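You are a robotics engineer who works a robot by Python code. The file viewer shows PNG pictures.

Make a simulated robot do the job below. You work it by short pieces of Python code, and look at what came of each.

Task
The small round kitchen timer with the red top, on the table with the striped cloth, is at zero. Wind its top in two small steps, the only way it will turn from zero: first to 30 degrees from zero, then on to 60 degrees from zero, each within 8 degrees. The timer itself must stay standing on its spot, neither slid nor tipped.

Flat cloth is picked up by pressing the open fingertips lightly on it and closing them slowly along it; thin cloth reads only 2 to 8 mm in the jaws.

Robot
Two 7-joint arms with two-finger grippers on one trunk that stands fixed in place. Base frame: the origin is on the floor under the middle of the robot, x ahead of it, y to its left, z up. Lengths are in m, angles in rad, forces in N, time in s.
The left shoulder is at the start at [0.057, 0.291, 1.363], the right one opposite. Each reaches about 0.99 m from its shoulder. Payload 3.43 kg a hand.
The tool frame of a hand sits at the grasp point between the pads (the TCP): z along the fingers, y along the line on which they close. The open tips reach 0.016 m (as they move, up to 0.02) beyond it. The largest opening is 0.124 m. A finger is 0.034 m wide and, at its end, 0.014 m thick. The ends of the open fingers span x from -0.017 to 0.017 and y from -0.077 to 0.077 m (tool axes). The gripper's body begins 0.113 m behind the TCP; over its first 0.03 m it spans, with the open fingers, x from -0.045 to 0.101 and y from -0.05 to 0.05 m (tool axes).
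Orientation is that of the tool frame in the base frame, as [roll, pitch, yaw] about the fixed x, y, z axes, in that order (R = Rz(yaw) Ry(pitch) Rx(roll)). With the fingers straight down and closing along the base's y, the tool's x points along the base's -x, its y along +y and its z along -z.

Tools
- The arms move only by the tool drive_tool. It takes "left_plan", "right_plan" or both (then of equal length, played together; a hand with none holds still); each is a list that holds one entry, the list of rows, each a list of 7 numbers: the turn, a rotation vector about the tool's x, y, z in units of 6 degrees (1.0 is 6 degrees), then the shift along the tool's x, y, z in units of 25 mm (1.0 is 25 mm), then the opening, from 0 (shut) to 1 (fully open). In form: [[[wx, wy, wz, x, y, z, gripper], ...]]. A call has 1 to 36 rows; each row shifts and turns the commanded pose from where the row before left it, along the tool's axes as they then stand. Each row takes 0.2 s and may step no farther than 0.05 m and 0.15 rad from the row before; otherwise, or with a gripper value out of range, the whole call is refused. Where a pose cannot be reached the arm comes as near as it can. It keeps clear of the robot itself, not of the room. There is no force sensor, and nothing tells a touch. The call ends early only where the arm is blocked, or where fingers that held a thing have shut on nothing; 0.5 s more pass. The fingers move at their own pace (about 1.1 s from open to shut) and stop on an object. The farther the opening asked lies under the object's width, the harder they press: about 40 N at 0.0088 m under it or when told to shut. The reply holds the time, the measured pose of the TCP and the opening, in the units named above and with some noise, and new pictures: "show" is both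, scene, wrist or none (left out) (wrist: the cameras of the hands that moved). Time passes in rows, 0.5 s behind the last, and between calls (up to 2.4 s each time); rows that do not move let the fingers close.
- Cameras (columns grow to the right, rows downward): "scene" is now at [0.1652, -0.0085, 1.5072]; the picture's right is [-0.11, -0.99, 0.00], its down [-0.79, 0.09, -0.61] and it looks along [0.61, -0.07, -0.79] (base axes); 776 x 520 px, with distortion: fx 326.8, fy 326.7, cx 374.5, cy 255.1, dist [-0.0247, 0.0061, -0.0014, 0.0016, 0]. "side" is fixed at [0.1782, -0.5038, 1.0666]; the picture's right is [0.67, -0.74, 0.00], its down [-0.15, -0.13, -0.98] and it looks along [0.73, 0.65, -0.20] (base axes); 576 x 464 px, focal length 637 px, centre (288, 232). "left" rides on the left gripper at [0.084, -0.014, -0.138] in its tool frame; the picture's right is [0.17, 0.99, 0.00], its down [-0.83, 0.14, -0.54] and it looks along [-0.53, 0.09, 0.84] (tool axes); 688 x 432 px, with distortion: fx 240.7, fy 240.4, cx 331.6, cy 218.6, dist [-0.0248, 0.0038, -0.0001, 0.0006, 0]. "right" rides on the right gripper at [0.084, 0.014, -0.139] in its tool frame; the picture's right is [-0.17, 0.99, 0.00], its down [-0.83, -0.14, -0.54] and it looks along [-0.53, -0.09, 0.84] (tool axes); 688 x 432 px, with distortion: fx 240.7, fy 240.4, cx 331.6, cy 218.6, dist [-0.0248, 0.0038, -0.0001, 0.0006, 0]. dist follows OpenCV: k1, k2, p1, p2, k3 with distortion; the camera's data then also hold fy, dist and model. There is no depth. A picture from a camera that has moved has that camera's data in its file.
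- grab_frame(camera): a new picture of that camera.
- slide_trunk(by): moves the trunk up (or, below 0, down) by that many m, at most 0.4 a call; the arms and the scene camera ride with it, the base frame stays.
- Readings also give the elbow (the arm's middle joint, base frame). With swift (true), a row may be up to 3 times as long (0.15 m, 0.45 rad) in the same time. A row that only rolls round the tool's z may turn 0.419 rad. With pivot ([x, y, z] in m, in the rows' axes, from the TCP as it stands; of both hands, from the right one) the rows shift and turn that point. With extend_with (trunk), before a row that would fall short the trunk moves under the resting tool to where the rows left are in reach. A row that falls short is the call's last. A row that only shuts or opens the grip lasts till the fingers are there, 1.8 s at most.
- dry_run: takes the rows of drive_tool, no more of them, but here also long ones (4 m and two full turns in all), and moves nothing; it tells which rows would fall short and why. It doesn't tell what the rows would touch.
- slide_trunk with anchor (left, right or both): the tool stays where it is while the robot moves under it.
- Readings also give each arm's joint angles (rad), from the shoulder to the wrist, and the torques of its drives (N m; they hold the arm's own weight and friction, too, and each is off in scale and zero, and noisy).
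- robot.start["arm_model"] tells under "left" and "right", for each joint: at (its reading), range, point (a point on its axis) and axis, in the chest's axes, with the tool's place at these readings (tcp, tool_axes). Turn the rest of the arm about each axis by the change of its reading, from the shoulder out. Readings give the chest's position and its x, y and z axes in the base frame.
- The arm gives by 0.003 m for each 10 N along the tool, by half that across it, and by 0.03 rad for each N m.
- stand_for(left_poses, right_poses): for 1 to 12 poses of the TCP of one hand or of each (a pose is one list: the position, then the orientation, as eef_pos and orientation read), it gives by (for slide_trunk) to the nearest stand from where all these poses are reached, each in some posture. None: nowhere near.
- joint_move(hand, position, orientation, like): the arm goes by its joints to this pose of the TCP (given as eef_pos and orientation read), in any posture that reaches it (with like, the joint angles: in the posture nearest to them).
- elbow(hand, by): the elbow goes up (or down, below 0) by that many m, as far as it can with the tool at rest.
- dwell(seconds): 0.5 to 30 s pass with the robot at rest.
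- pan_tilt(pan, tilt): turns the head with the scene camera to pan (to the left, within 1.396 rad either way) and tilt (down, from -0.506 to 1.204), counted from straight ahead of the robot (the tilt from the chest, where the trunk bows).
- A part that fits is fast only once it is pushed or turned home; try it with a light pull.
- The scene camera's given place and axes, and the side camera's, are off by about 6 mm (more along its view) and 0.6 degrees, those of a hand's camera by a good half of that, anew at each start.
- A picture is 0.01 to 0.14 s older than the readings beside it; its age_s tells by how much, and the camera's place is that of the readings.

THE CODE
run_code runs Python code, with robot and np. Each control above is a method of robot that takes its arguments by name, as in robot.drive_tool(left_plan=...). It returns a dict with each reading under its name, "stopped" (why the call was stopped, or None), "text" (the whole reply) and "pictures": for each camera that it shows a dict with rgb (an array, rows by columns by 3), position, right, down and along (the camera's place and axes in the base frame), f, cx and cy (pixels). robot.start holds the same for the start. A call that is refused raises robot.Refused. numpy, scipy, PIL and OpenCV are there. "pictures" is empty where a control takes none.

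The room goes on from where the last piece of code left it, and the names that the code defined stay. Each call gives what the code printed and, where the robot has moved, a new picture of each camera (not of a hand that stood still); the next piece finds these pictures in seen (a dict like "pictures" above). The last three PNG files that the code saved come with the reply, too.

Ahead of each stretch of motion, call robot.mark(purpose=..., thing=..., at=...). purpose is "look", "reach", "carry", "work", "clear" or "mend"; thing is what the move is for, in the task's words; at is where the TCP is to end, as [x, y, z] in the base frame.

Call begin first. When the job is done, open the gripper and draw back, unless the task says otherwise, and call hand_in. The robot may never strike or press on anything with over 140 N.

Request:
begin()

```text
The code runs in /workdir/runs/start0.
time_s: 0.0
left_eef_pos: [0.6739, 0.1627, 0.9448]
left_orientation: [-3.141, 0.0, 3.142]
left_width: 0.1241
left_joint angles: [1.107, -0.134, -0.168, 1.161, 0.042, -1.908, 0.173]
left_joint torques: [27.05, -6.05, -0.2, 10.56, 0.07, -0.07, -0.2]
left_elbow: [0.3372, 0.236, 1.103]
right_eef_pos: [0.6059, -0.2603, 1.0076]
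right_orientation: [-3.142, 0.001, 3.141]
right_width: 0.1241
right_joint angles: [1.951, 0.515, -1.689, 1.414, -1.459, 0.026, 2.471]
right_joint torques: [23.36, 4.1, 6.93, -1.28, -0.03, -0.13, -0.24]
right_elbow: [0.4064, -0.4543, 1.3619]
trunk travel left (down, up): [-0.513, 0.078]
chest position: [0.0394, 0.0007, 1.3712]
chest axes: [[0.9328, -0.0002, -0.3603], [0.0002, 1.0, 0.0], [0.3603, -0.0001, 0.9328]]
head pan, tilt: [-0.108, 0.911]
at 0 s; pictures: scene, right, left, side
```

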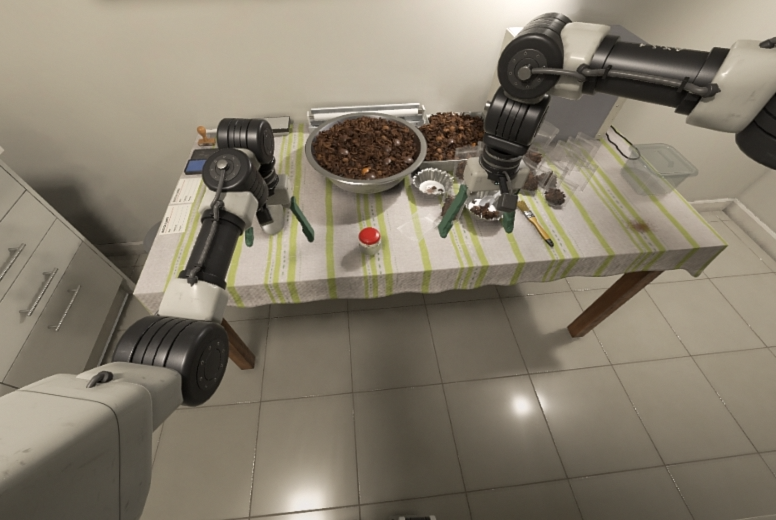

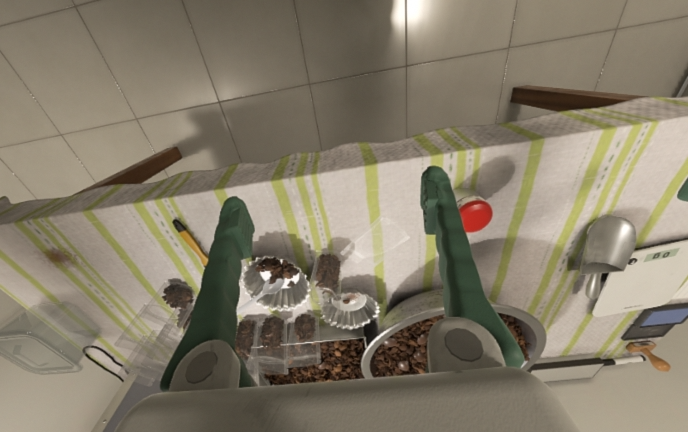

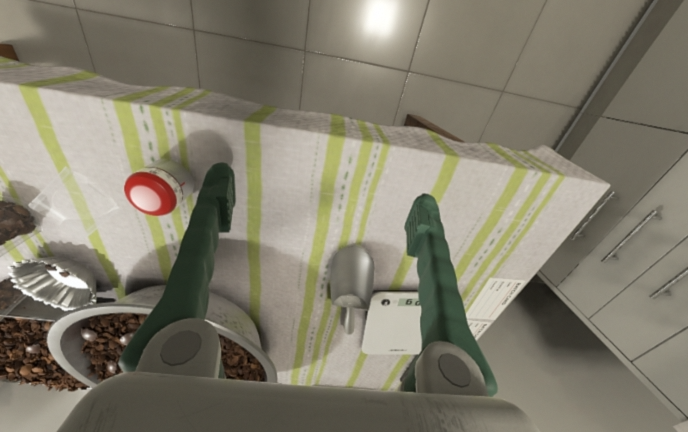

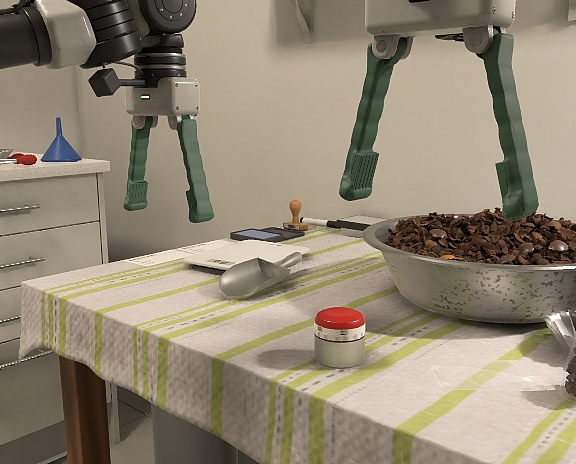

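```python
import cv2, json
from PIL import Image
S=robot.start
print(S.keys())
for k,v in S['pictures'].items():
    print(k,{a:(b if a!='rgb' else b.shape) for a,b in v.items()})
def crop(p,x0,y0,x1,y1,s,fn):
    im=Image.fromarray(p['rgb'][y0:y1,x0:x1]).resize(((x1-x0)*s,(y1-y0)*s),Image.BICUBIC); im.save(fn)
P=S['pictures']
crop(P['side'],300,290,385,380,10,'a.png')
crop(P['left'],110,140,210,230,10,'b.png')
crop(P['scene'],345,215,400,270,14,'c.png')
print(S['arm_model'])
```

```text
dict_keys(['stopped', 'text', 'time_s', 'left_eef_pos', 'left_orientation', 'left_width', 'left_joint angles', 'left_joint torques', 'left_elbow', 'right_eef_pos', 'right_orientation', 'right_width', 'right_joint angles', 'right_joint torques', 'right_elbow', 'trunk travel left (down, up)', 'chest position', 'chest axes', 'head pan, tilt', 'pictures', 'arm_model'])
scene {'position': array([ 0.1652, -0.0085,  1.5072]), 'right': array([-0.1088, -0.9941,  0.    ]), 'down': array([-0.7859,  0.086 , -0.6124]), 'along': array([ 0.6087, -0.0666, -0.7906]), 'f': 326.8, 'cx': 374.5, 'cy': 255.1, 'fy': 326.7, 'dist': array([-0.0247,  0.0061, -0.0014,  0.0016,  0.    ]), 'model': 'radial', 'age_s': 0.128, 'rgb': (520, 776, 3)}
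right {'position': array([ 0.5212, -0.2461,  1.1475]), 'right': array([ 1.658e-01,  9.861e-01, -6.000e-04]), 'down': array([ 0.83  , -0.1393,  0.5401]), 'along': array([ 0.5325, -0.0901, -0.8416]), 'f': 240.7, 'cx': 331.6, 'cy': 218.6, 'fy': 240.4, 'dist': array([-0.0248,  0.0038, -0.0001,  0.0006,  0.    ]), 'model': 'radial', 'age_s': 0.11, 'rgb': (432, 688, 3)}
left {'position': array([0.5922, 0.1495, 1.0838]), 'right': array([-1.648e-01,  9.863e-01,  1.000e-04]), 'down': array([0.8304, 0.1387, 0.5397]), 'along': array([ 0.5322,  0.089 , -0.8419]), 'f': 240.7, 'cx': 331.6, 'cy': 218.6, 'fy': 240.4, 'dist': array([-0.0248,  0.0038, -0.0001,  0.0006,  0.    ]), 'model': 'radial', 'age_s': 0.128, 'rgb': (432, 688, 3)}
side {'position': array([ 0.1782, -0.5038,  1.0666]), 'right': array([ 0.668 , -0.7442,  0.    ]), 'down': array([-0.1465, -0.1315, -0.9804]), 'along': array([ 0.7296,  0.6549, -0.1968]), 'f': 637.4, 'cx': 288.0, 'cy': 232.0, 'age_s': 0.122, 'rgb': (464, 576, 3)}
{'left': {'at': [1.10636, -0.13439, -0.16703, 1.16064, 0.04241, -1.90852, 0.17349], 'range': [[-1.15192, 2.96706], [-0.40143, 2.56563], [-2.56563, 2.56563], [0.03491, 2.51327], [-1.46608, 1.46608], [-2.00713, 2.00713], [-3.00197, 3.00197]], 'point': [[0.02, 0.216, 0.0], [0.02, 0.291, 0.0], [0.1223, 0.2755, -0.0512], [0.3745, 0.2341, -0.1422], [0.5986, 0.176, 0.0095], [0.6586, 0.1629, 0.0612], [0.6785, 0.1629, 0.0099]], 'axis': [[0.0, -1.0, 0.0], [0.4479, 0.0, 0.8941], [-0.886, 0.1341, 0.4439], [-0.1927, -0.9772, -0.0895], [-0.6444, 0.0572, 0.7626], [-0.1612, -0.985, -0.0623], [-0.3603, 0.0, 0.9328]], 'slides': [False, False, False, False, False, False, False], 'tcp': [0.7469, 0.1629, -0.1674], 'tool_axes': [[-0.9328, 0.0002, -0.3603], [0.0002, 1.0, 0.0001], [0.3603, 0.0, -0.9328]]}, 'right': {'at':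 [1.95058, 0.51435, -1.69, 1.41337, -1.45997, 0.02705, 2.47086], 'range': [[-1.15192, 2.96706], [-0.40143, 2.56563], [-2.56563, 2.56563], [0.03491, 2.51327], [-1.46608, 1.46608], [-2.00713, 2.00713], [-3.00197, 3.00197]], 'point': [[0.02, -0.2161, 0.0], [0.02, -0.291, 0.0], [0.1133, -0.3478, 0.0373], [0.3471, -0.4525, 0.1264], [0.5403, -0.259, 0.1694], [0.5708, -0.2603, 0.0952], [0.5906, -0.2604, 0.0439]], 'axis': [[0.0, -1.0, 0.0], [0.3707, 0.0, -0.9288], [0.8086, -0.492, 0.3227], [-0.3137, 0.1035, 0.9439], [0.7205, -0.6214, 0.3076], [0.5799, 0.7833, 0.224], [0.3606, -0.0002, -0.9327]], 'slides': [False, False, False, False, False, False, False], 'tcp': [0.6591, -0.2604, -0.1333], 'tool_axes': [[-0.9327, 0.0002, -0.3606], [0.0002, 1.0, -0.0001], [0.3606, -0.0002, -0.9327]]}}
at 0 s; pictures: a.png, b.png, c.png
```

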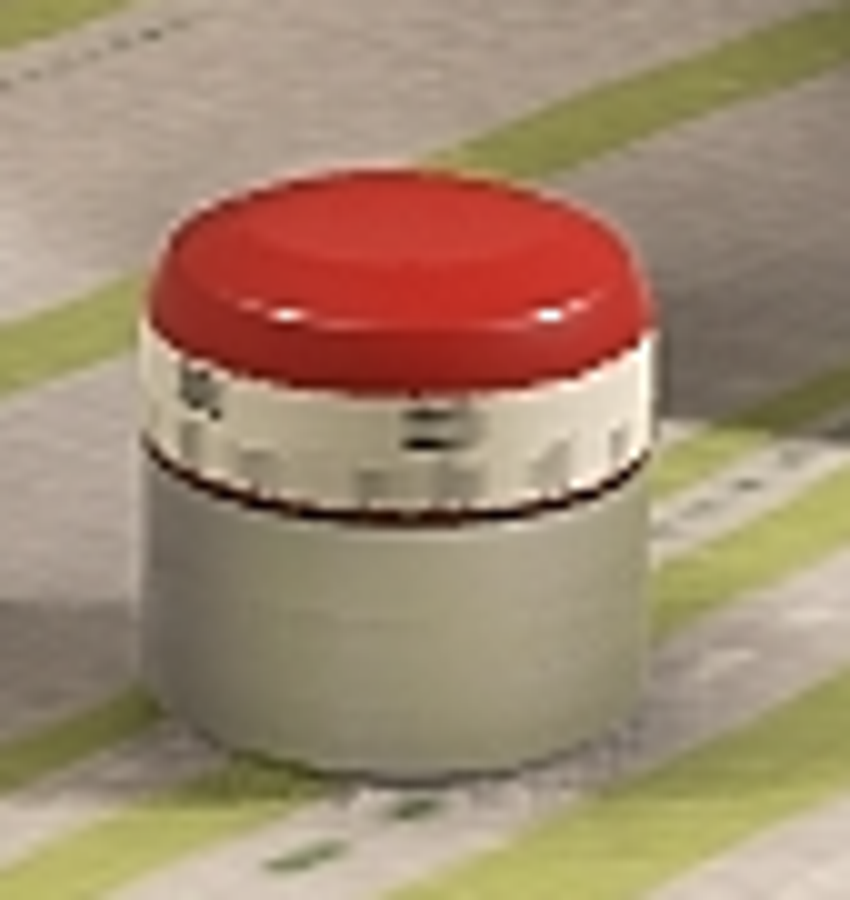

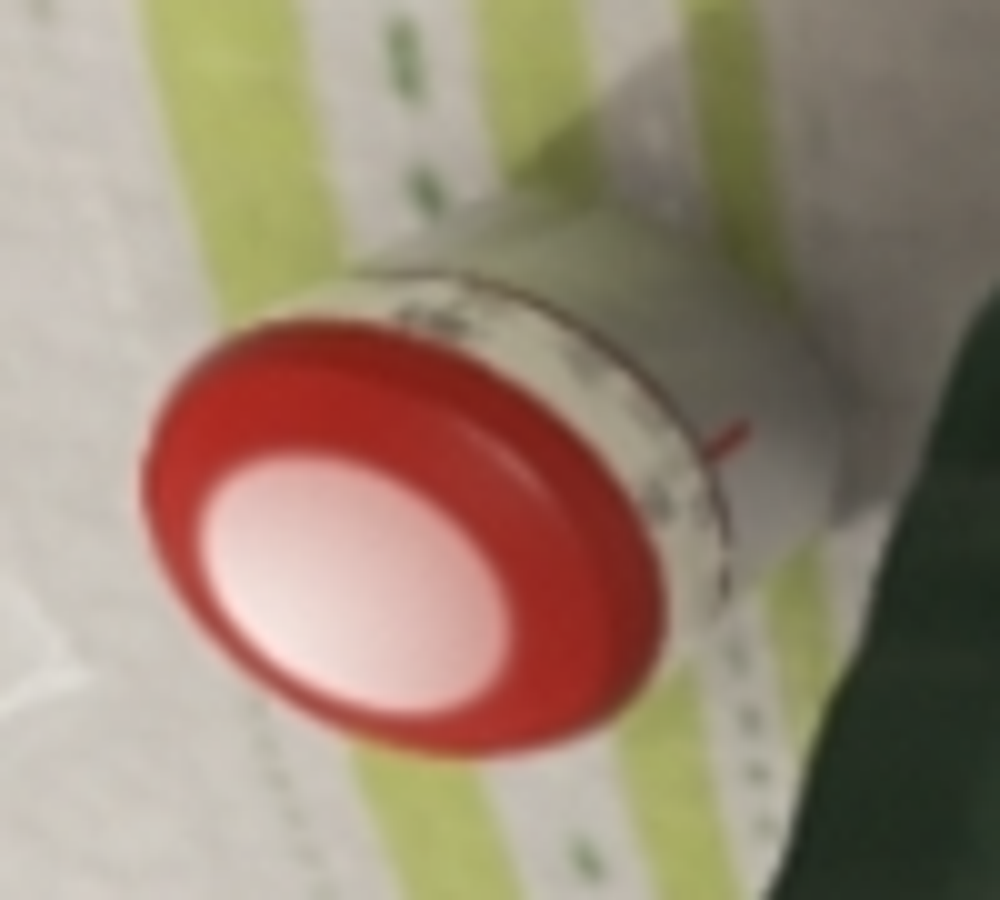

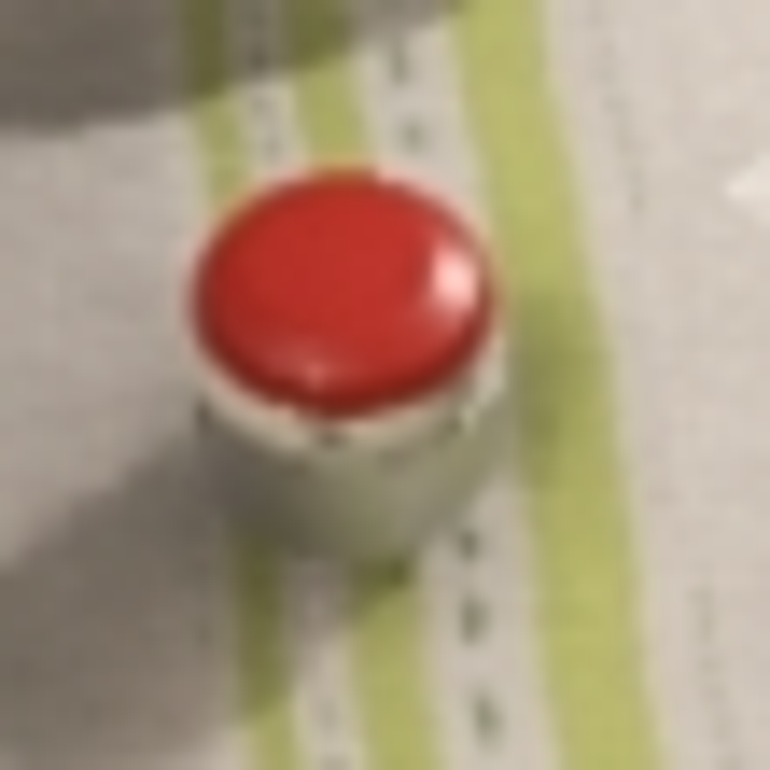

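```python
from scipy.spatial.transform import Rotation as Rot
from scipy.optimize import least_squares
def K(p): return np.array([[p['f'],0,p['cx']],[0,p.get('fy',p['f']),p['cy']],[0,0,1.]])
def D(p): return np.array(p.get('dist',np.zeros(5)),float)
def Rc(p): return np.array([p['right'],p['down'],p['along']])
def ray(p,u,v):
    x=cv2.undistortPoints(np.array([[[u,v]]],float),K(p),D(p))[0,0]
    d=Rc(p).T@np.array([x[0],x[1],1]); return np.array(p['position']),d/np.linalg.norm(d)
def proj(p,X):
    X=np.atleast_2d(X).astype(float); Y=(X-p['position'])@Rc(p).T
    return cv2.projectPoints(Y,np.zeros(3),np.zeros(3),K(p),D(p))[0][:,0]
def tri(rs):
    A=sum(np.eye(3)-np.outer(d,d) for o,d in rs); b=sum((np.eye(3)-np.outer(d,d))@o for o,d in rs)
    X=np.linalg.solve(A,b); return X,[np.linalg.norm(np.cross(X-o,d)) for o,d in rs]
def onz(p,u,v,z):
    o,d=ray(p,u,v); return o+d*(z-o[2])/d[2]
crop(P['right'],440,180,510,250,12,'a.png')
obs={'side':(300+39.8-.5,290+22-.5),'left':(110+35.3-.5,140+58.5-.5),'scene':(345+342/14-.5,215+272/14-.5),'right':(477.5,216)}
rs=[ray(P[k],*v) for k,v in obs.items()]
print(tri(rs)); print(tri(rs[:3]));print(tri([rs[1],rs[3]]))
fr={}
for k in ['side','left','right','scene']:
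    ims=[robot.grab_frame(camera=k)['pictures'][k] for i in range(10)]
    fr[k]=dict(ims[-1]); fr[k]['rgb']=np.mean([i['rgb'] for i in ims],0).round().astype(np.uint8)
    print(k,[i['position'] for i in ims[:3]])
crop(fr['side'],300,290,385,380,10,'b.png')
crop(fr['left'],110,140,210,230,10,'c.png')
```

```text
(array([ 0.76392889, -0.05589293,  0.82373697]), [np.float64(0.004559443876035574), np.float64(0.0009530463012114226), np.float64(0.0037071468532339303), np.float64(0.0072624765688043755)])
(array([ 0.7677706 , -0.05838146,  0.82106683]), [np.float64(0.0004320503936760318), np.float64(0.0010544927177860402), np.float64(0.0014697137734669126)])
(array([ 0.75975579, -0.05148579,  0.82741188]), [np.float64(0.0021669833865596228), np.float64(0.002166983386559611)])
side [array([ 0.1782, -0.5038,  1.0666]), array([ 0.1782, -0.5038,  1.0666]), array([ 0.1782, -0.5038,  1.0666])]
left [array([0.5922, 0.1495, 1.0838]), array([0.5922, 0.1495, 1.0838]), array([0.5922, 0.1495, 1.0838])]
right [array([ 0.5212, -0.2461,  1.1475]), array([ 0.5212, -0.2461,  1.1475]), array([ 0.5212, -0.2461,  1.1475])]
scene [array([ 0.1652, -0.0085,  1.5072]), array([ 0.1652, -0.0085,  1.5072]), array([ 0.1652, -0.0085,  1.5072])]
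at 0 s; pictures: a.png, b.png, c.png
```

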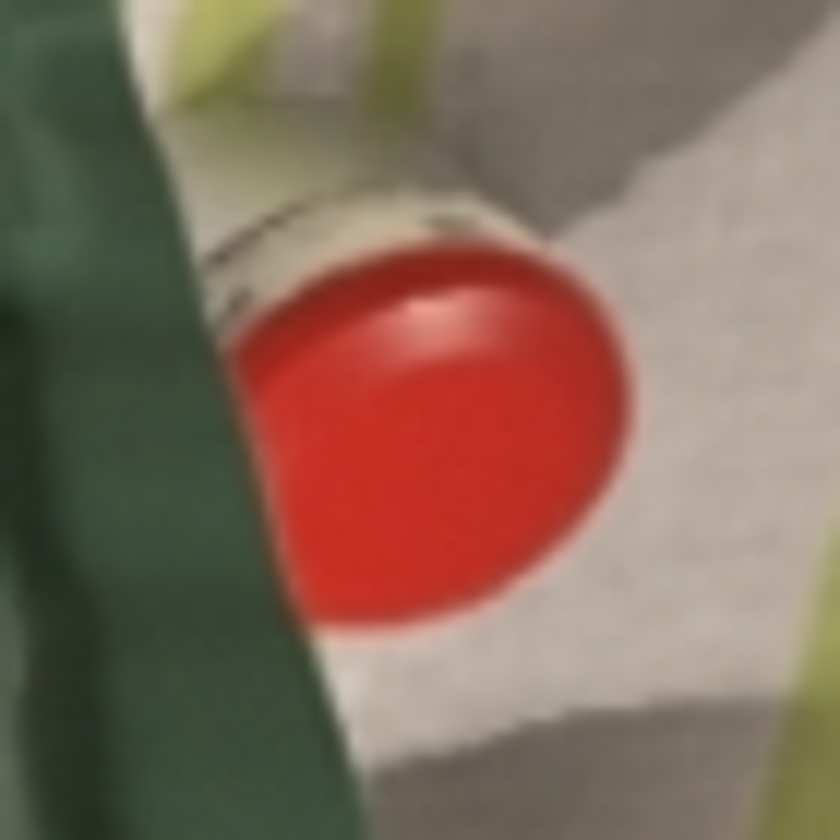

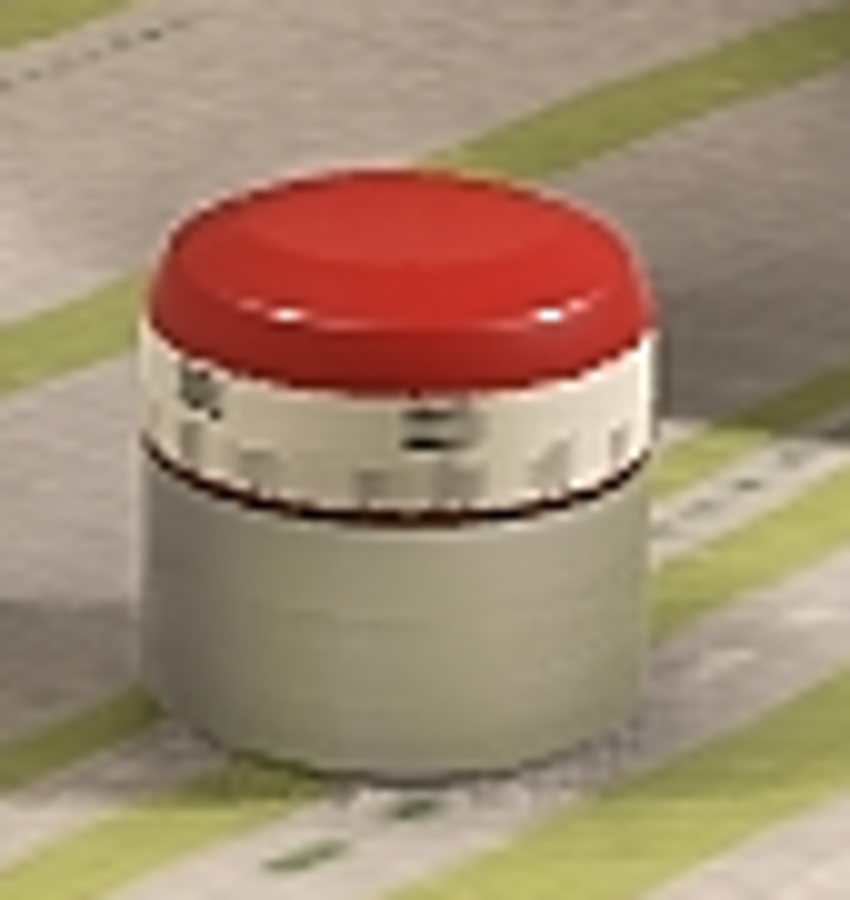

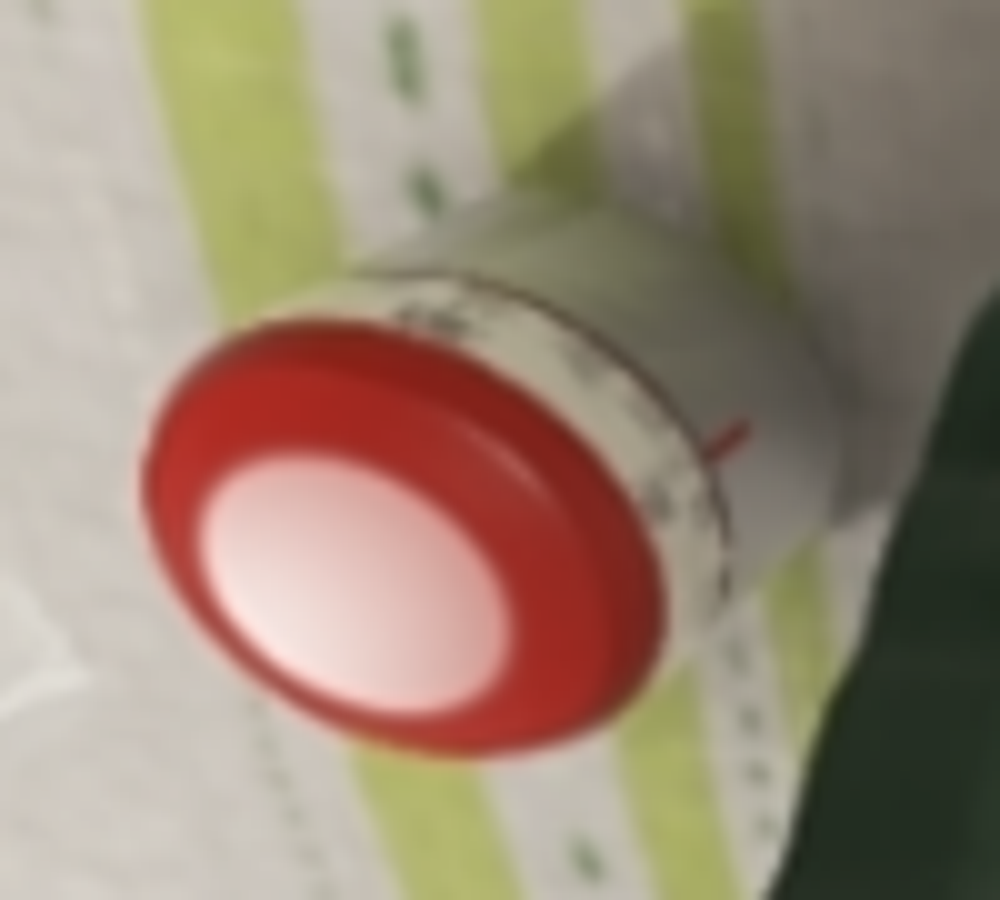

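```python
obs['right']=(440+415/12-.5,180+485/12-.5)
rs=[ray(P[k],*v) for k,v in obs.items()]
print(tri(rs))
C=tri(rs)[0]
p=P['side']
# side-cam: axis through ray at same horizontal distance
o,d=ray(p,*obs['side']); t=np.dot(C[:2]-o[:2],d[:2])/np.dot(d[:2],d[:2]); Cs=o+t*d; print('side top',Cs)
for u in (300+14-.5,300+65.8-.5):
    o,d=ray(p,u,290+42); n=d[:2]/np.linalg.norm(d[:2]); print('R',n[0]*(Cs[1]-o[1])-n[1]*(Cs[0]-o[0]))
def oncyl(p,u,v,C,R):
    o,d=ray(p,u,v); a=d[:2]@d[:2]; q=o[:2]-C[:2]; b=2*q@d[:2]; c=q@q-R*R
    t=(-b-np.sqrt(b*b-4*a*c))/2/a; X=o+t*d
    return round(np.degrees(np.arctan2(X[1]-C[1],X[0]-C[0]))%360,1),round(X[2],4)
for nm,u,v in [('bottom',400,782),('seam',400,520),('bandtop',400,397),('shoulder',400,325),('num',440,428),('num',198,392)]:
    print(nm,oncyl(p,300+u/10-.5,290+v/10-.5,Cs,0.0313))
p=P['left']; o,d=ray(p,*obs['left']); Cl=o+d*np.dot(C-o,d)
for nm,u,v in [('ptr top',712,455),('ptr bot',748,425),('0',655,500),('num',435,322),('bottom',830,370),('seam',665,400)]:
    print(nm,oncyl(p,110+u/10-.5,140+v/10-.5,Cl,0.0313))
def unwrap(p,C,R,a0,a1,z0,z1,s=12000):
    n=int(np.radians(a1-a0)*R*s); m=int((z1-z0)*s)
    A,Z=np.meshgrid(np.radians(np.linspace(a0,a1,n)),np.linspace(z1,z0,m))
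    X=np.stack([C[0]+R*np.cos(A),C[1]+R*np.sin(A),Z],-1).reshape(-1,3)
    uv=proj(p,X).reshape(m,n,2).astype(np.float32)
    return cv2.remap(p['rgb'],uv[...,0],uv[...,1],cv2.INTER_CUBIC)
Image.fromarray(np.vstack([unwrap(fr['side'],Cs,.0313,60,300,.76,.825,8000),unwrap(fr['left'],Cl,.0313,60,300,.76,.825,8000)])).save('a.png')
# top-down map
def ortho(p,z,x0=.55,x1=1.15,y0=-.45,y1=.45,s=1200):
    Y,X=np.meshgrid(np.linspace(y1,y0,int((y1-y0)*s)),np.linspace(x1,x0,int((x1-x0)*s)))
    uv=proj(p,np.stack([X,Y,X*0+z],-1).reshape(-1,3)).reshape(*X.shape,2).astype(np.float32)
    im=cv2.remap(p['rgb'],uv[...,0],uv[...,1],cv2.INTER_CUBIC).copy()
    for x in np.arange(np.ceil(x0*10)/10,x1,.1):
        r=int((x1-x)*s); cv2.line(im,(0,r),(im.shape[1],r),(0,0,255),1); cv2.putText(im,'%.1f'%x,(2,r),0,.5,(0,0,255))
    for y in np.arange(np.ceil(y0*10)/10,y1,.1):
        c=int((y1-y)*s); cv2.line(im,(c,0),(c,im.shape[0]),(0,0,255),1); cv2.putText(im,'%.1f'%y,(c,14),0,.5,(0,0,255))
    return im
Image.fromarray(ortho(fr['scene'],.761)).save('b.png')
Image.fromarray(ortho(fr['left'],.761)).save('c.png')
```

```text
(array([ 0.76682559, -0.05712189,  0.82251977]), [np.float64(0.0020308917594315285), np.float64(0.0010440825510983412), np.float64(0.002013999600289694), np.float64(0.0031122113286128667)])
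side top [ 0.76756046 -0.05809361  0.82080735]
R -0.030947940354760783
R 0.031787299595741225
bottom (np.float64(219.5), np.float64(0.762))
seam (np.float64(218.6), np.float64(0.7946))
bandtop (np.float64(218.1), np.float64(0.8097))
shoulder (np.float64(217.9), np.float64(0.8185))
num (np.float64(226.8), np.float64(0.8059))
num (np.float64(169.1), np.float64(0.8058))
ptr top (np.float64(106.6), np.float64(0.7923))
ptr bot (np.float64(106.8), np.float64(0.7828))
0 (np.float64(106.7), np.float64(0.8062))
num (np.float64(165.8), np.float64(0.8071))
bottom (np.float64(104.5), np.float64(0.7608))
seam (np.float64(123.1), np.float64(0.794))
at 0 s; pictures: a.png, b.png, c.png
```

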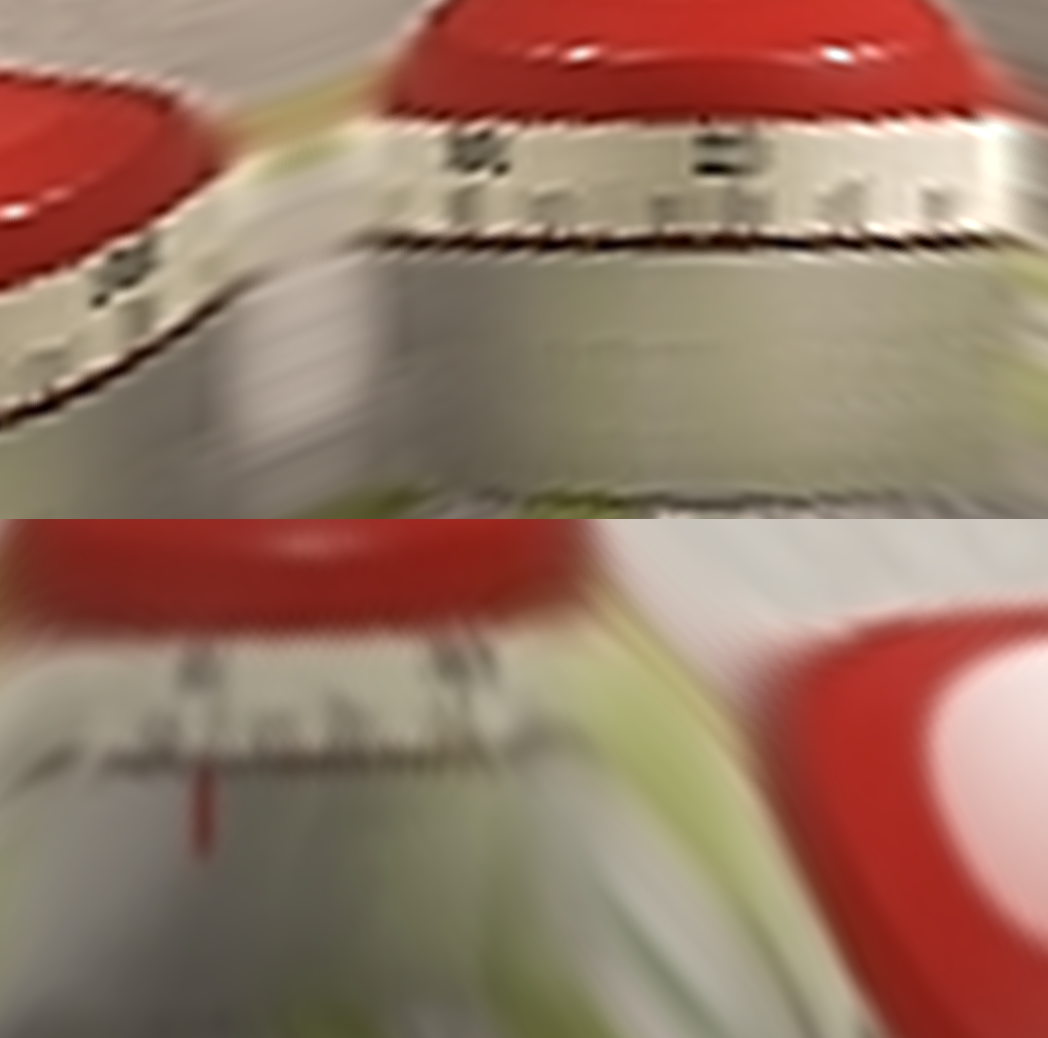

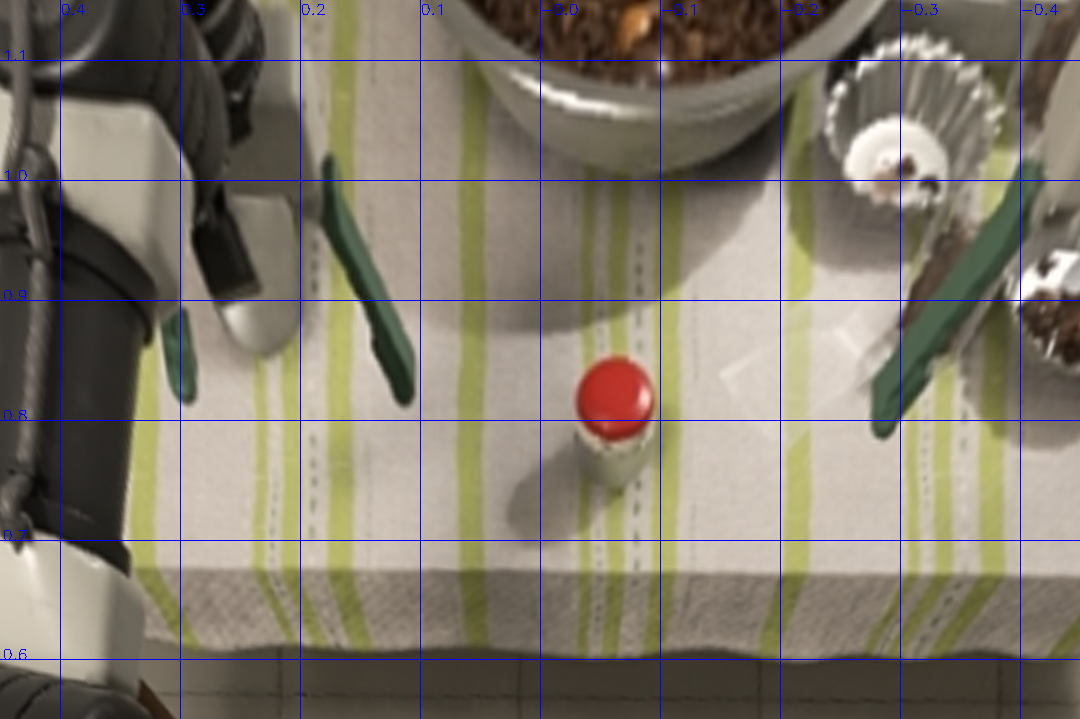

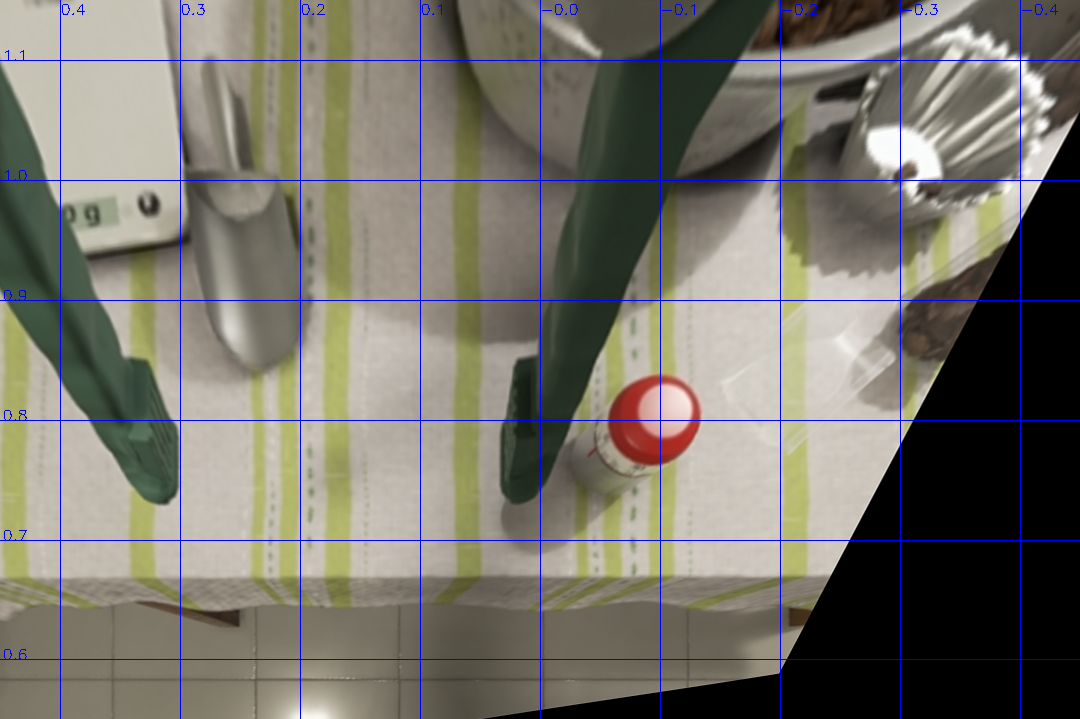

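```python
C=np.array([0.767,-0.0575,0.822])
def ori(camdeg): return [np.pi,0,np.radians(camdeg)]   # tool x points to azimuth camdeg
for hand in ('left','right'):
    for a in (150,180,210,240):
        poses=[[C[0],C[1],0.87]+ori(a)]+[[C[0],C[1],0.815]+ori(a-k) for k in (0,30,60)]
        r=robot.stand_for(**{hand+'_poses':poses}); print(hand,a,r['text'])
crop(fr['side'],325,10,555,235,4,'a.png')
crop(fr['side'],80,50,230,235,5,'b.png')
```

```text
left 150 by: None
left 180 by: None
left 210 by: None
left 240 by: None
right 150 by: None
right 180 by: None
right 210 by: None
right 240 by: None
at 0 s; pictures: scene, side, a.png, b.png
```

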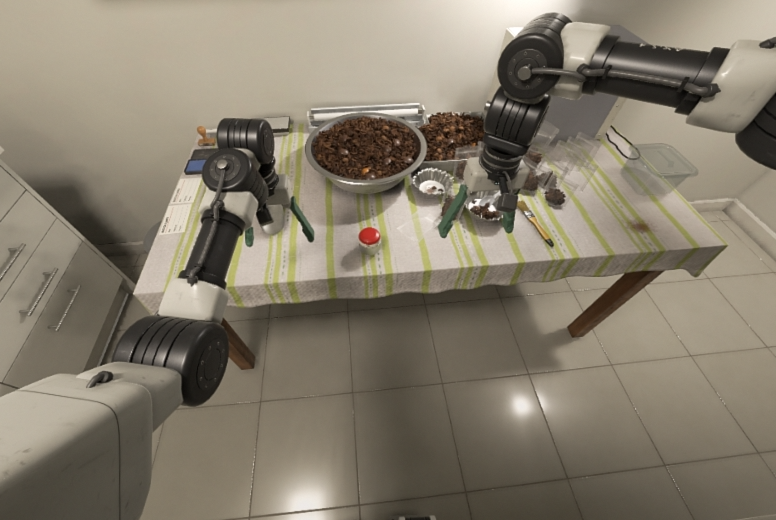

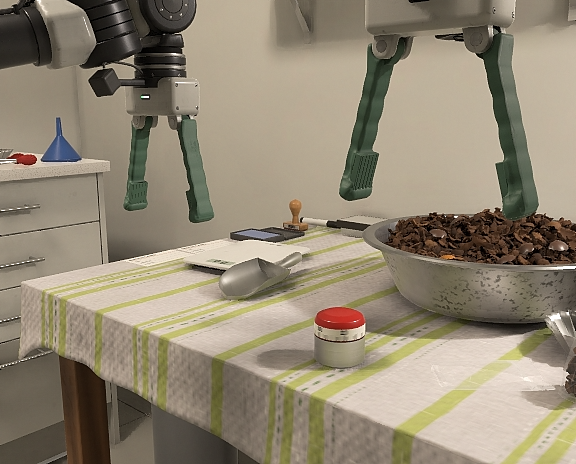

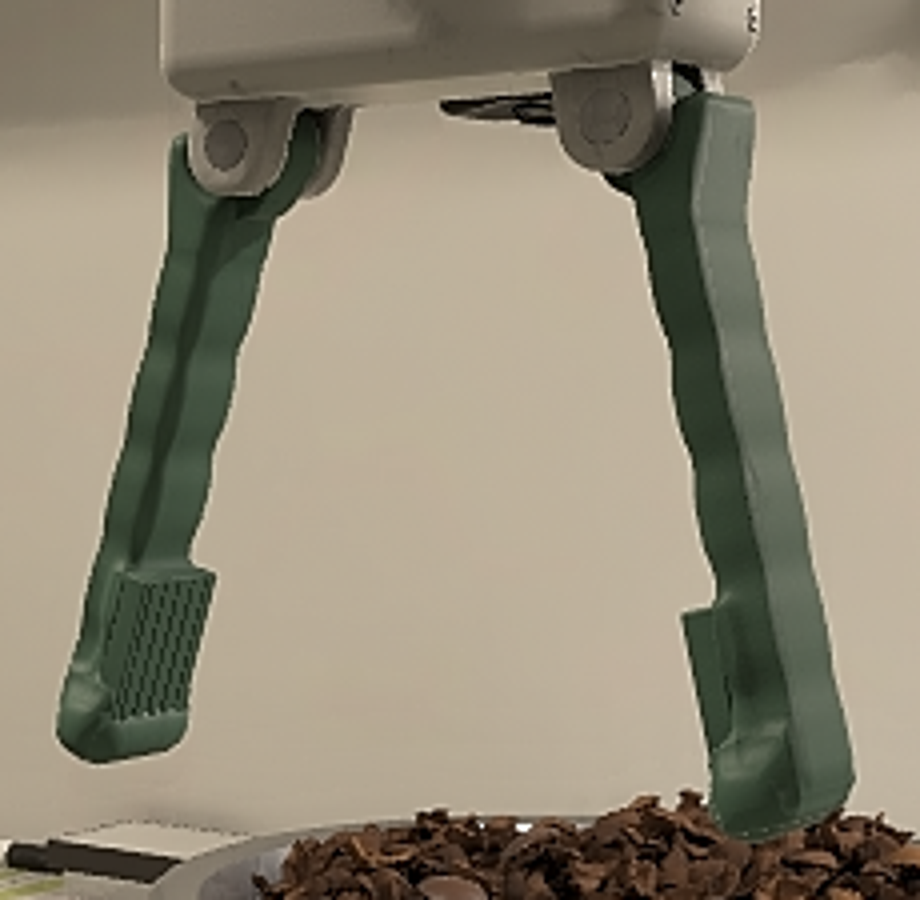

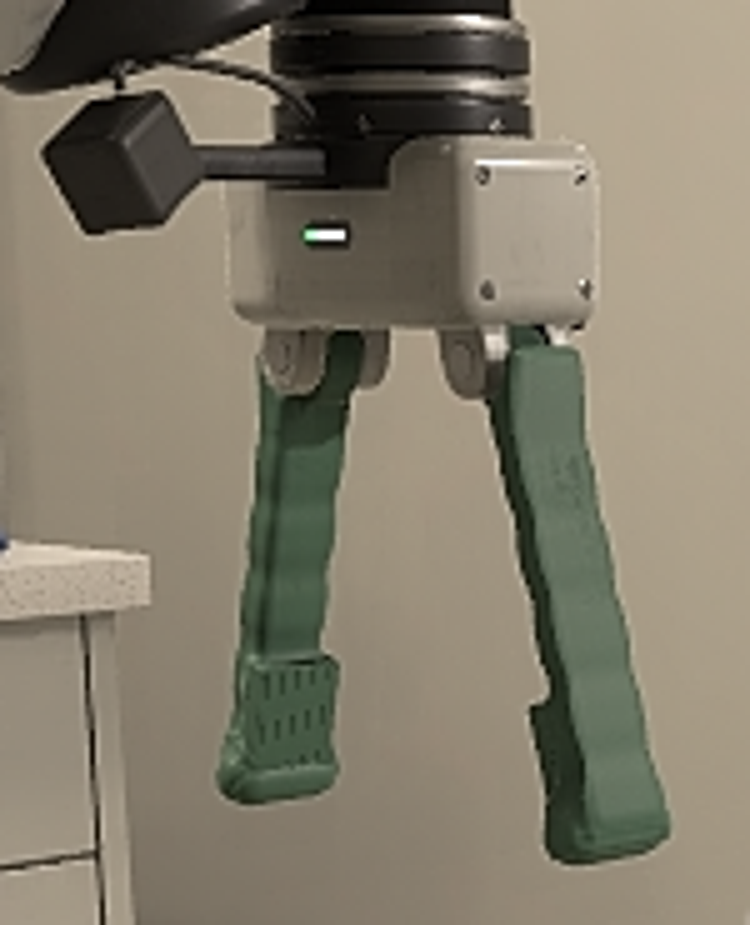

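```python
def Rz(a): return Rot.from_euler('z',a,degrees=True).as_matrix()
def Ry(a): return Rot.from_euler('y',a,degrees=True).as_matrix()
R0=np.diag([-1.,1,-1])
def Rtool(az,tilt): # fingers point toward azimuth az, leaning by tilt from straight down; closing line level
    return Rz(az)@Ry(-tilt)@R0
def eul(R): return list(Rot.from_matrix(R).as_euler('xyz'))
print(Rtool(0,30))
for hand in ('left','right'):
    for x in (0.68,0.70,0.72,0.74,0.767):
        print(hand,x,robot.stand_for(**{hand+'_poses':[[x,C[1],0.815]+eul(R0)]})['text'])
for hand,az0 in (('left',-25),('right',18)):
    for tilt in (5,10,15,20,25,30,40):
        poses=[[C[0],C[1],0.815]+eul(Rtool(az0+k,tilt)) for k in (30,0,-30)]
        print(hand,tilt,robot.stand_for(**{hand+'_poses':poses})['text'])
```

```text
[[-0.8660254  0.         0.5      ]
 [ 0.         1.         0.       ]
 [-0.5        0.        -0.8660254]]
left 0.68 by: None
left 0.7 by: None
left 0.72 by: None
left 0.74 by: None
left 0.767 by: None
right 0.68 by: -0.4
right 0.7 by: -0.4
right 0.72 by: -0.4
right 0.74 by: -0.2
right 0.767 by: None
left 5 by: None
left 10 by: None
left 15 by: None
left 20 by: -0.2
left 25 by: -0.2
left 30 by: -0.3
left 40 by: -0.4
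right 5 by: -0.2
right 10 by: -0.4
right 15 by: -0.4
right 20 by: -0.4
right 25 by: -0.3
right 30 by: -0.3
right 40 by: -0.2
at 0 s; pictures: scene, side
```

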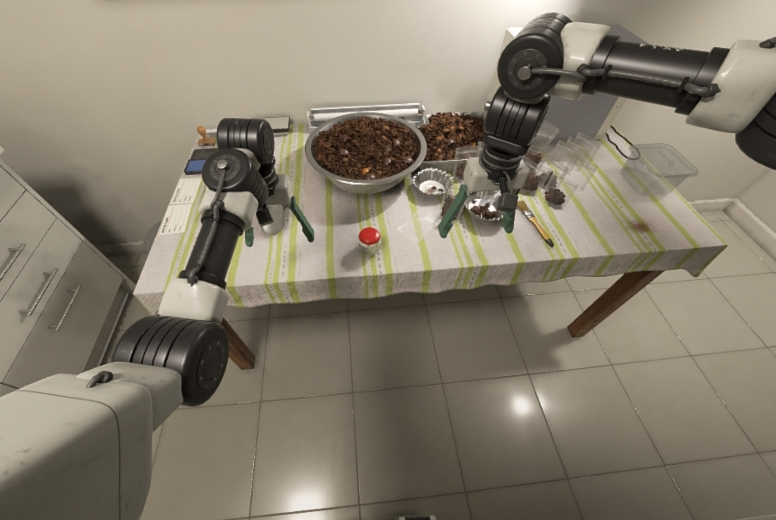

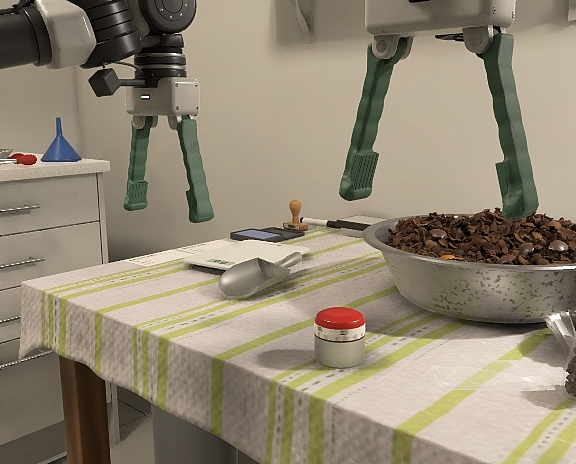

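```python
AM=S['arm_model']
def fk(hand,q):
    m=AM[hand]; R=np.eye(3); t=np.zeros(3); pts=[]
    for i in range(7):
        a=np.array(m['axis'][i]); a/=np.linalg.norm(a); p=np.array(m['point'][i])
        pts.append(R@p+t)
        Ri=Rot.from_rotvec(a*(q[i]-m['at'][i])).as_matrix()
        t=t+R@(p-Ri@p); R=R@Ri
    return R@np.array(m['tcp'])+t, R@np.array(m['tool_axes']).T, np.array(pts)
cp=np.array(S['chest position']); cR=np.array(S['chest axes']).T
p_,R_,_=fk('right',S['right_joint angles']); print(cp+cR@p_,(cR@R_).round(3))
def ik(hand,pos,R,q0,cp,cR,w=2e-3):
    rg=np.array(AM[hand]['range']); q0=np.clip(q0,rg[:,0]+.021,rg[:,1]-.021)
    def f(q):
        p,Rq,_=fk(hand,q)
        return np.r_[cp+cR@p-pos,0.3*Rot.from_matrix(R.T@cR@Rq).as_rotvec(),w*(q-q0)]
    r=least_squares(f,q0,bounds=(rg[:,0]+.02,rg[:,1]-.02))
    return r.x,np.linalg.norm(r.fun[:6])
np.set_printoptions(precision=4,suppress=True,linewidth=160)
for dz in (0,-.1,-.14,-.2):
    for tilt in (10,15,20,25,30):
        out=[]
        q=np.array(S['right_joint angles'])
        for az in (60,45,30,15,0,-15,-30):
            q,e=ik('right',np.array([C[0],C[1],.819]),Rtool(az,tilt),q,cp+[0,0,dz],cR)
            out.append('%d:%.0fmm/j4 %.2f j7 %.2f'%(az,e*1000,q[3],q[6]))
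        print(dz,tilt,' | '.join(out))
```

```text
[ 0.60672552 -0.25963714  1.00990474] [[-1.     0.     0.003]
 [ 0.001  1.     0.001]
 [-0.003  0.001 -1.   ]]
0 10 60:39mm/j4 0.25 j7 1.63 | 45:35mm/j4 0.25 j7 1.88 | 30:33mm/j4 0.25 j7 2.13 | 15:34mm/j4 0.25 j7 2.38 | 0:37mm/j4 0.26 j7 2.63 | -15:43mm/j4 0.26 j7 2.88 | -30:53mm/j4 0.16 j7 2.98
0 15 60:27mm/j4 0.24 j7 1.66 | 45:20mm/j4 0.23 j7 1.91 | 30:17mm/j4 0.24 j7 2.15 | 15:18mm/j4 0.24 j7 2.39 | 0:23mm/j4 0.24 j7 2.64 | -15:32mm/j4 0.25 j7 2.88 | -30:45mm/j4 0.16 j7 2.98
0 20 60:15mm/j4 0.22 j7 1.70 | 45:6mm/j4 0.22 j7 1.94 | 30:2mm/j4 0.22 j7 2.17 | 15:3mm/j4 0.23 j7 2.41 | 0:10mm/j4 0.23 j7 2.64 | -15:22mm/j4 0.23 j7 2.88 | -30:39mm/j4 0.16 j7 2.98
0 25 60:5mm/j4 0.20 j7 1.75 | 45:0mm/j4 0.05 j7 1.66 | 30:1mm/j4 0.05 j7 1.46 | 15:2mm/j4 0.05 j7 1.67 | 0:0mm/j4 0.11 j7 1.67 | -15:0mm/j4 0.13 j7 1.41 | -30:10mm/j4 0.17 j7 1.20
0 30 60:0mm/j4 0.32 j7 1.68 | 45:0mm/j4 0.62 j7 1.86 | 30:0mm/j4 0.71 j7 2.05 | 15:0mm/j4 0.70 j7 2.25 | 0:0mm/j4 0.55 j7 2.43 | -15:0mm/j4 0.16 j7 1.97 | -30:5mm/j4 0.17 j7 1.32
-0.1 10 60:16mm/j4 0.31 j7 1.61 | 45:12mm/j4 0.31 j7 1.86 | 30:11mm/j4 0.31 j7 2.11 | 15:11mm/j4 0.31 j7 2.36 | 0:15mm/j4 0.31 j7 2.61 | -15:21mm/j4 0.31 j7 2.86 | -30:31mm/j4 0.16 j7 2.98
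-0.1 15 60:2mm/j4 0.30 j7 1.66 | 45:0mm/j4 0.24 j7 1.74 | 30:0mm/j4 0.14 j7 1.88 | 15:0mm/j4 0.15 j7 2.16 | 0:0mm/j4 0.23 j7 2.58 | -15:9mm/j4 0.30 j7 2.86 | -30:23mm/j4 0.20 j7 2.98
-0.1 20 60:0mm/j4 0.54 j7 1.62 | 45:0mm/j4 0.66 j7 1.82 | 30:0mm/j4 0.70 j7 2.04 | 15:0mm/j4 0.67 j7 2.25 | 0:0mm/j4 0.54 j7 2.44 | -15:0mm/j4 0.30 j7 2.79 | -30:16mm/j4 0.25 j7 2.98
-0.1 25 60:0mm/j4 0.65 j7 1.49 | 45:0mm/j4 0.80 j7 1.73 | 30:0mm/j4 0.85 j7 1.96 | 15:0mm/j4 0.84 j7 2.20 | 0:0mm/j4 0.73 j7 2.41 | -15:0mm/j4 0.48 j7 2.56 | -30:0mm/j4 0.11 j7 2.08
-0.1 30 60:0mm/j4 0.76 j7 1.44 | 45:0mm/j4 0.91 j7 1.67 | 30:0mm/j4 0.98 j7 1.92 | 15:0mm/j4 0.97 j7 2.16 | 0:0mm/j4 0.87 j7 2.39 | -15:0mm/j4 0.65 j7 2.56 | -30:0mm/j4 0.19 j7 2.40
-0.14 10 60:10mm/j4 0.34 j7 1.60 | 45:6mm/j4 0.33 j7 1.85 | 30:5mm/j4 0.33 j7 2.10 | 15:6mm/j4 0.33 j7 2.35 | 0:9mm/j4 0.33 j7 2.60 | -15:15mm/j4 0.34 j7 2.85 | -30:25mm/j4 0.19 j7 2.98
-0.14 15 60:0mm/j4 0.51 j7 1.72 | 45:0mm/j4 0.59 j7 1.90 | 30:0mm/j4 0.60 j7 2.10 | 15:0mm/j4 0.54 j7 2.30 | 0:0mm/j4 0.39 j7 2.50 | -15:3mm/j4 0.32 j7 2.85 | -30:17mm/j4 0.24 j7 2.98
-0.14 20 60:0mm/j4 0.62 j7 1.56 | 45:0mm/j4 0.73 j7 1.78 | 30:0mm/j4 0.78 j7 2.02 | 15:0mm/j4 0.75 j7 2.24 | 0:0mm/j4 0.64 j7 2.45 | -15:0mm/j4 0.35 j7 2.61 | -30:11mm/j4 0.29 j7 2.98
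-0.14 25 60:0mm/j4 0.74 j7 1.47 | 45:0mm/j4 0.87 j7 1.72 | 30:0mm/j4 0.92 j7 1.97 | 15:0mm/j4 0.91 j7 2.22 | 0:0mm/j4 0.81 j7 2.44 | -15:0mm/j4 0.59 j7 2.62 | -30:0mm/j4 0.11 j7 2.28
-0.14 30 60:0mm/j4 0.84 j7 1.44 | 45:0mm/j4 0.99 j7 1.69 | 30:0mm/j4 1.05 j7 1.94 | 15:0mm/j4 1.04 j7 2.20 | 0:0mm/j4 0.94 j7 2.44 | -15:0mm/j4 0.74 j7 2.63 | -30:0mm/j4 0.29 j7 2.64
-0.2 10 60:5mm/j4 0.38 j7 1.60 | 45:1mm/j4 0.37 j7 1.84 | 30:0mm/j4 0.30 j7 2.03 | 15:0mm/j4 0.35 j7 2.33 | 0:4mm/j4 0.37 j7 2.59 | -15:10mm/j4 0.38 j7 2.83 | -30:19mm/j4 0.26 j7 2.98
-0.2 15 60:0mm/j4 0.60 j7 1.65 | 45:0mm/j4 0.67 j7 1.85 | 30:0mm/j4 0.68 j7 2.07 | 15:0mm/j4 0.64 j7 2.27 | 0:0mm/j4 0.51 j7 2.46 | -15:0mm/j4 0.35 j7 2.77 | -30:12mm/j4 0.29 j7 2.98
-0.2 20 60:0mm/j4 0.71 j7 1.52 | 45:0mm/j4 0.81 j7 1.77 | 30:0mm/j4 0.85 j7 2.01 | 15:0mm/j4 0.82 j7 2.25 | 0:0mm/j4 0.73 j7 2.47 | -15:0mm/j4 0.50 j7 2.63 | -30:5mm/j4 0.34 j7 2.98
-0.2 25 60:0mm/j4 0.82 j7 1.47 | 45:0mm/j4 0.94 j7 1.73 | 30:0mm/j4 0.99 j7 1.99 | 15:0mm/j4 0.98 j7 2.25 | 0:0mm/j4 0.89 j7 2.49 | -15:0mm/j4 0.69 j7 2.68 | -30:0mm/j4 0.13 j7 2.48
-0.2 30 60:0mm/j4 0.93 j7 1.45 | 45:0mm/j4 1.06 j7 1.71 | 30:0mm/j4 1.12 j7 1.98 | 15:0mm/j4 1.11 j7 2.25 | 0:0mm/j4 1.01 j7 2.50 | -15:0mm/j4 0.83 j7 2.71 | -30:0mm/j4 0.45 j7 2.80
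at 0 s; pictures: none, as the robot has not moved
```

```python
robot.mark(purpose="reach",thing="kitchen timer's red top",at=[0.606,-0.260,0.888])
r=robot.slide_trunk(by=-0.12); print(r['text']); last=r
```

```text
time_s: 2.0
left_eef_pos: [0.6754, 0.1624, 0.8253]
left_orientation: [3.141, 0.002, -3.14]
left_width: 0.1241
left_joint angles: [1.203, -0.15, -0.12, 1.319, -0.108, -1.988, 0.286]
left_joint torques: [26.27, -6.05, 0.17, 9.78, 0.11, -0.15, -0.19]
left_elbow: [0.3438, 0.2289, 0.9537]
right_eef_pos: [0.6047, -0.2597, 0.889]
right_orientation: [-3.142, -0.001, 3.141]
right_width: 0.1241
right_joint angles: [2.147, 0.567, -1.696, 1.566, -1.463, 0.028, 2.569]
right_joint torques: [21.7, 3.7, 7.29, -1.38, 0.04, -0.2, -0.24]
right_elbow: [0.4313, -0.4721, 1.2415]
trunk travel left (down, up): [-0.393, 0.198]
chest position: [0.0694, -0.0003, 1.2467]
chest axes: [[0.855, -0.0001, -0.5186], [0.0, 1.0, -0.0001], [0.5186, 0.0001, 0.855]]
head pan, tilt: [-0.108, 0.911]
at 2 s; pictures: scene, right, left, side
```

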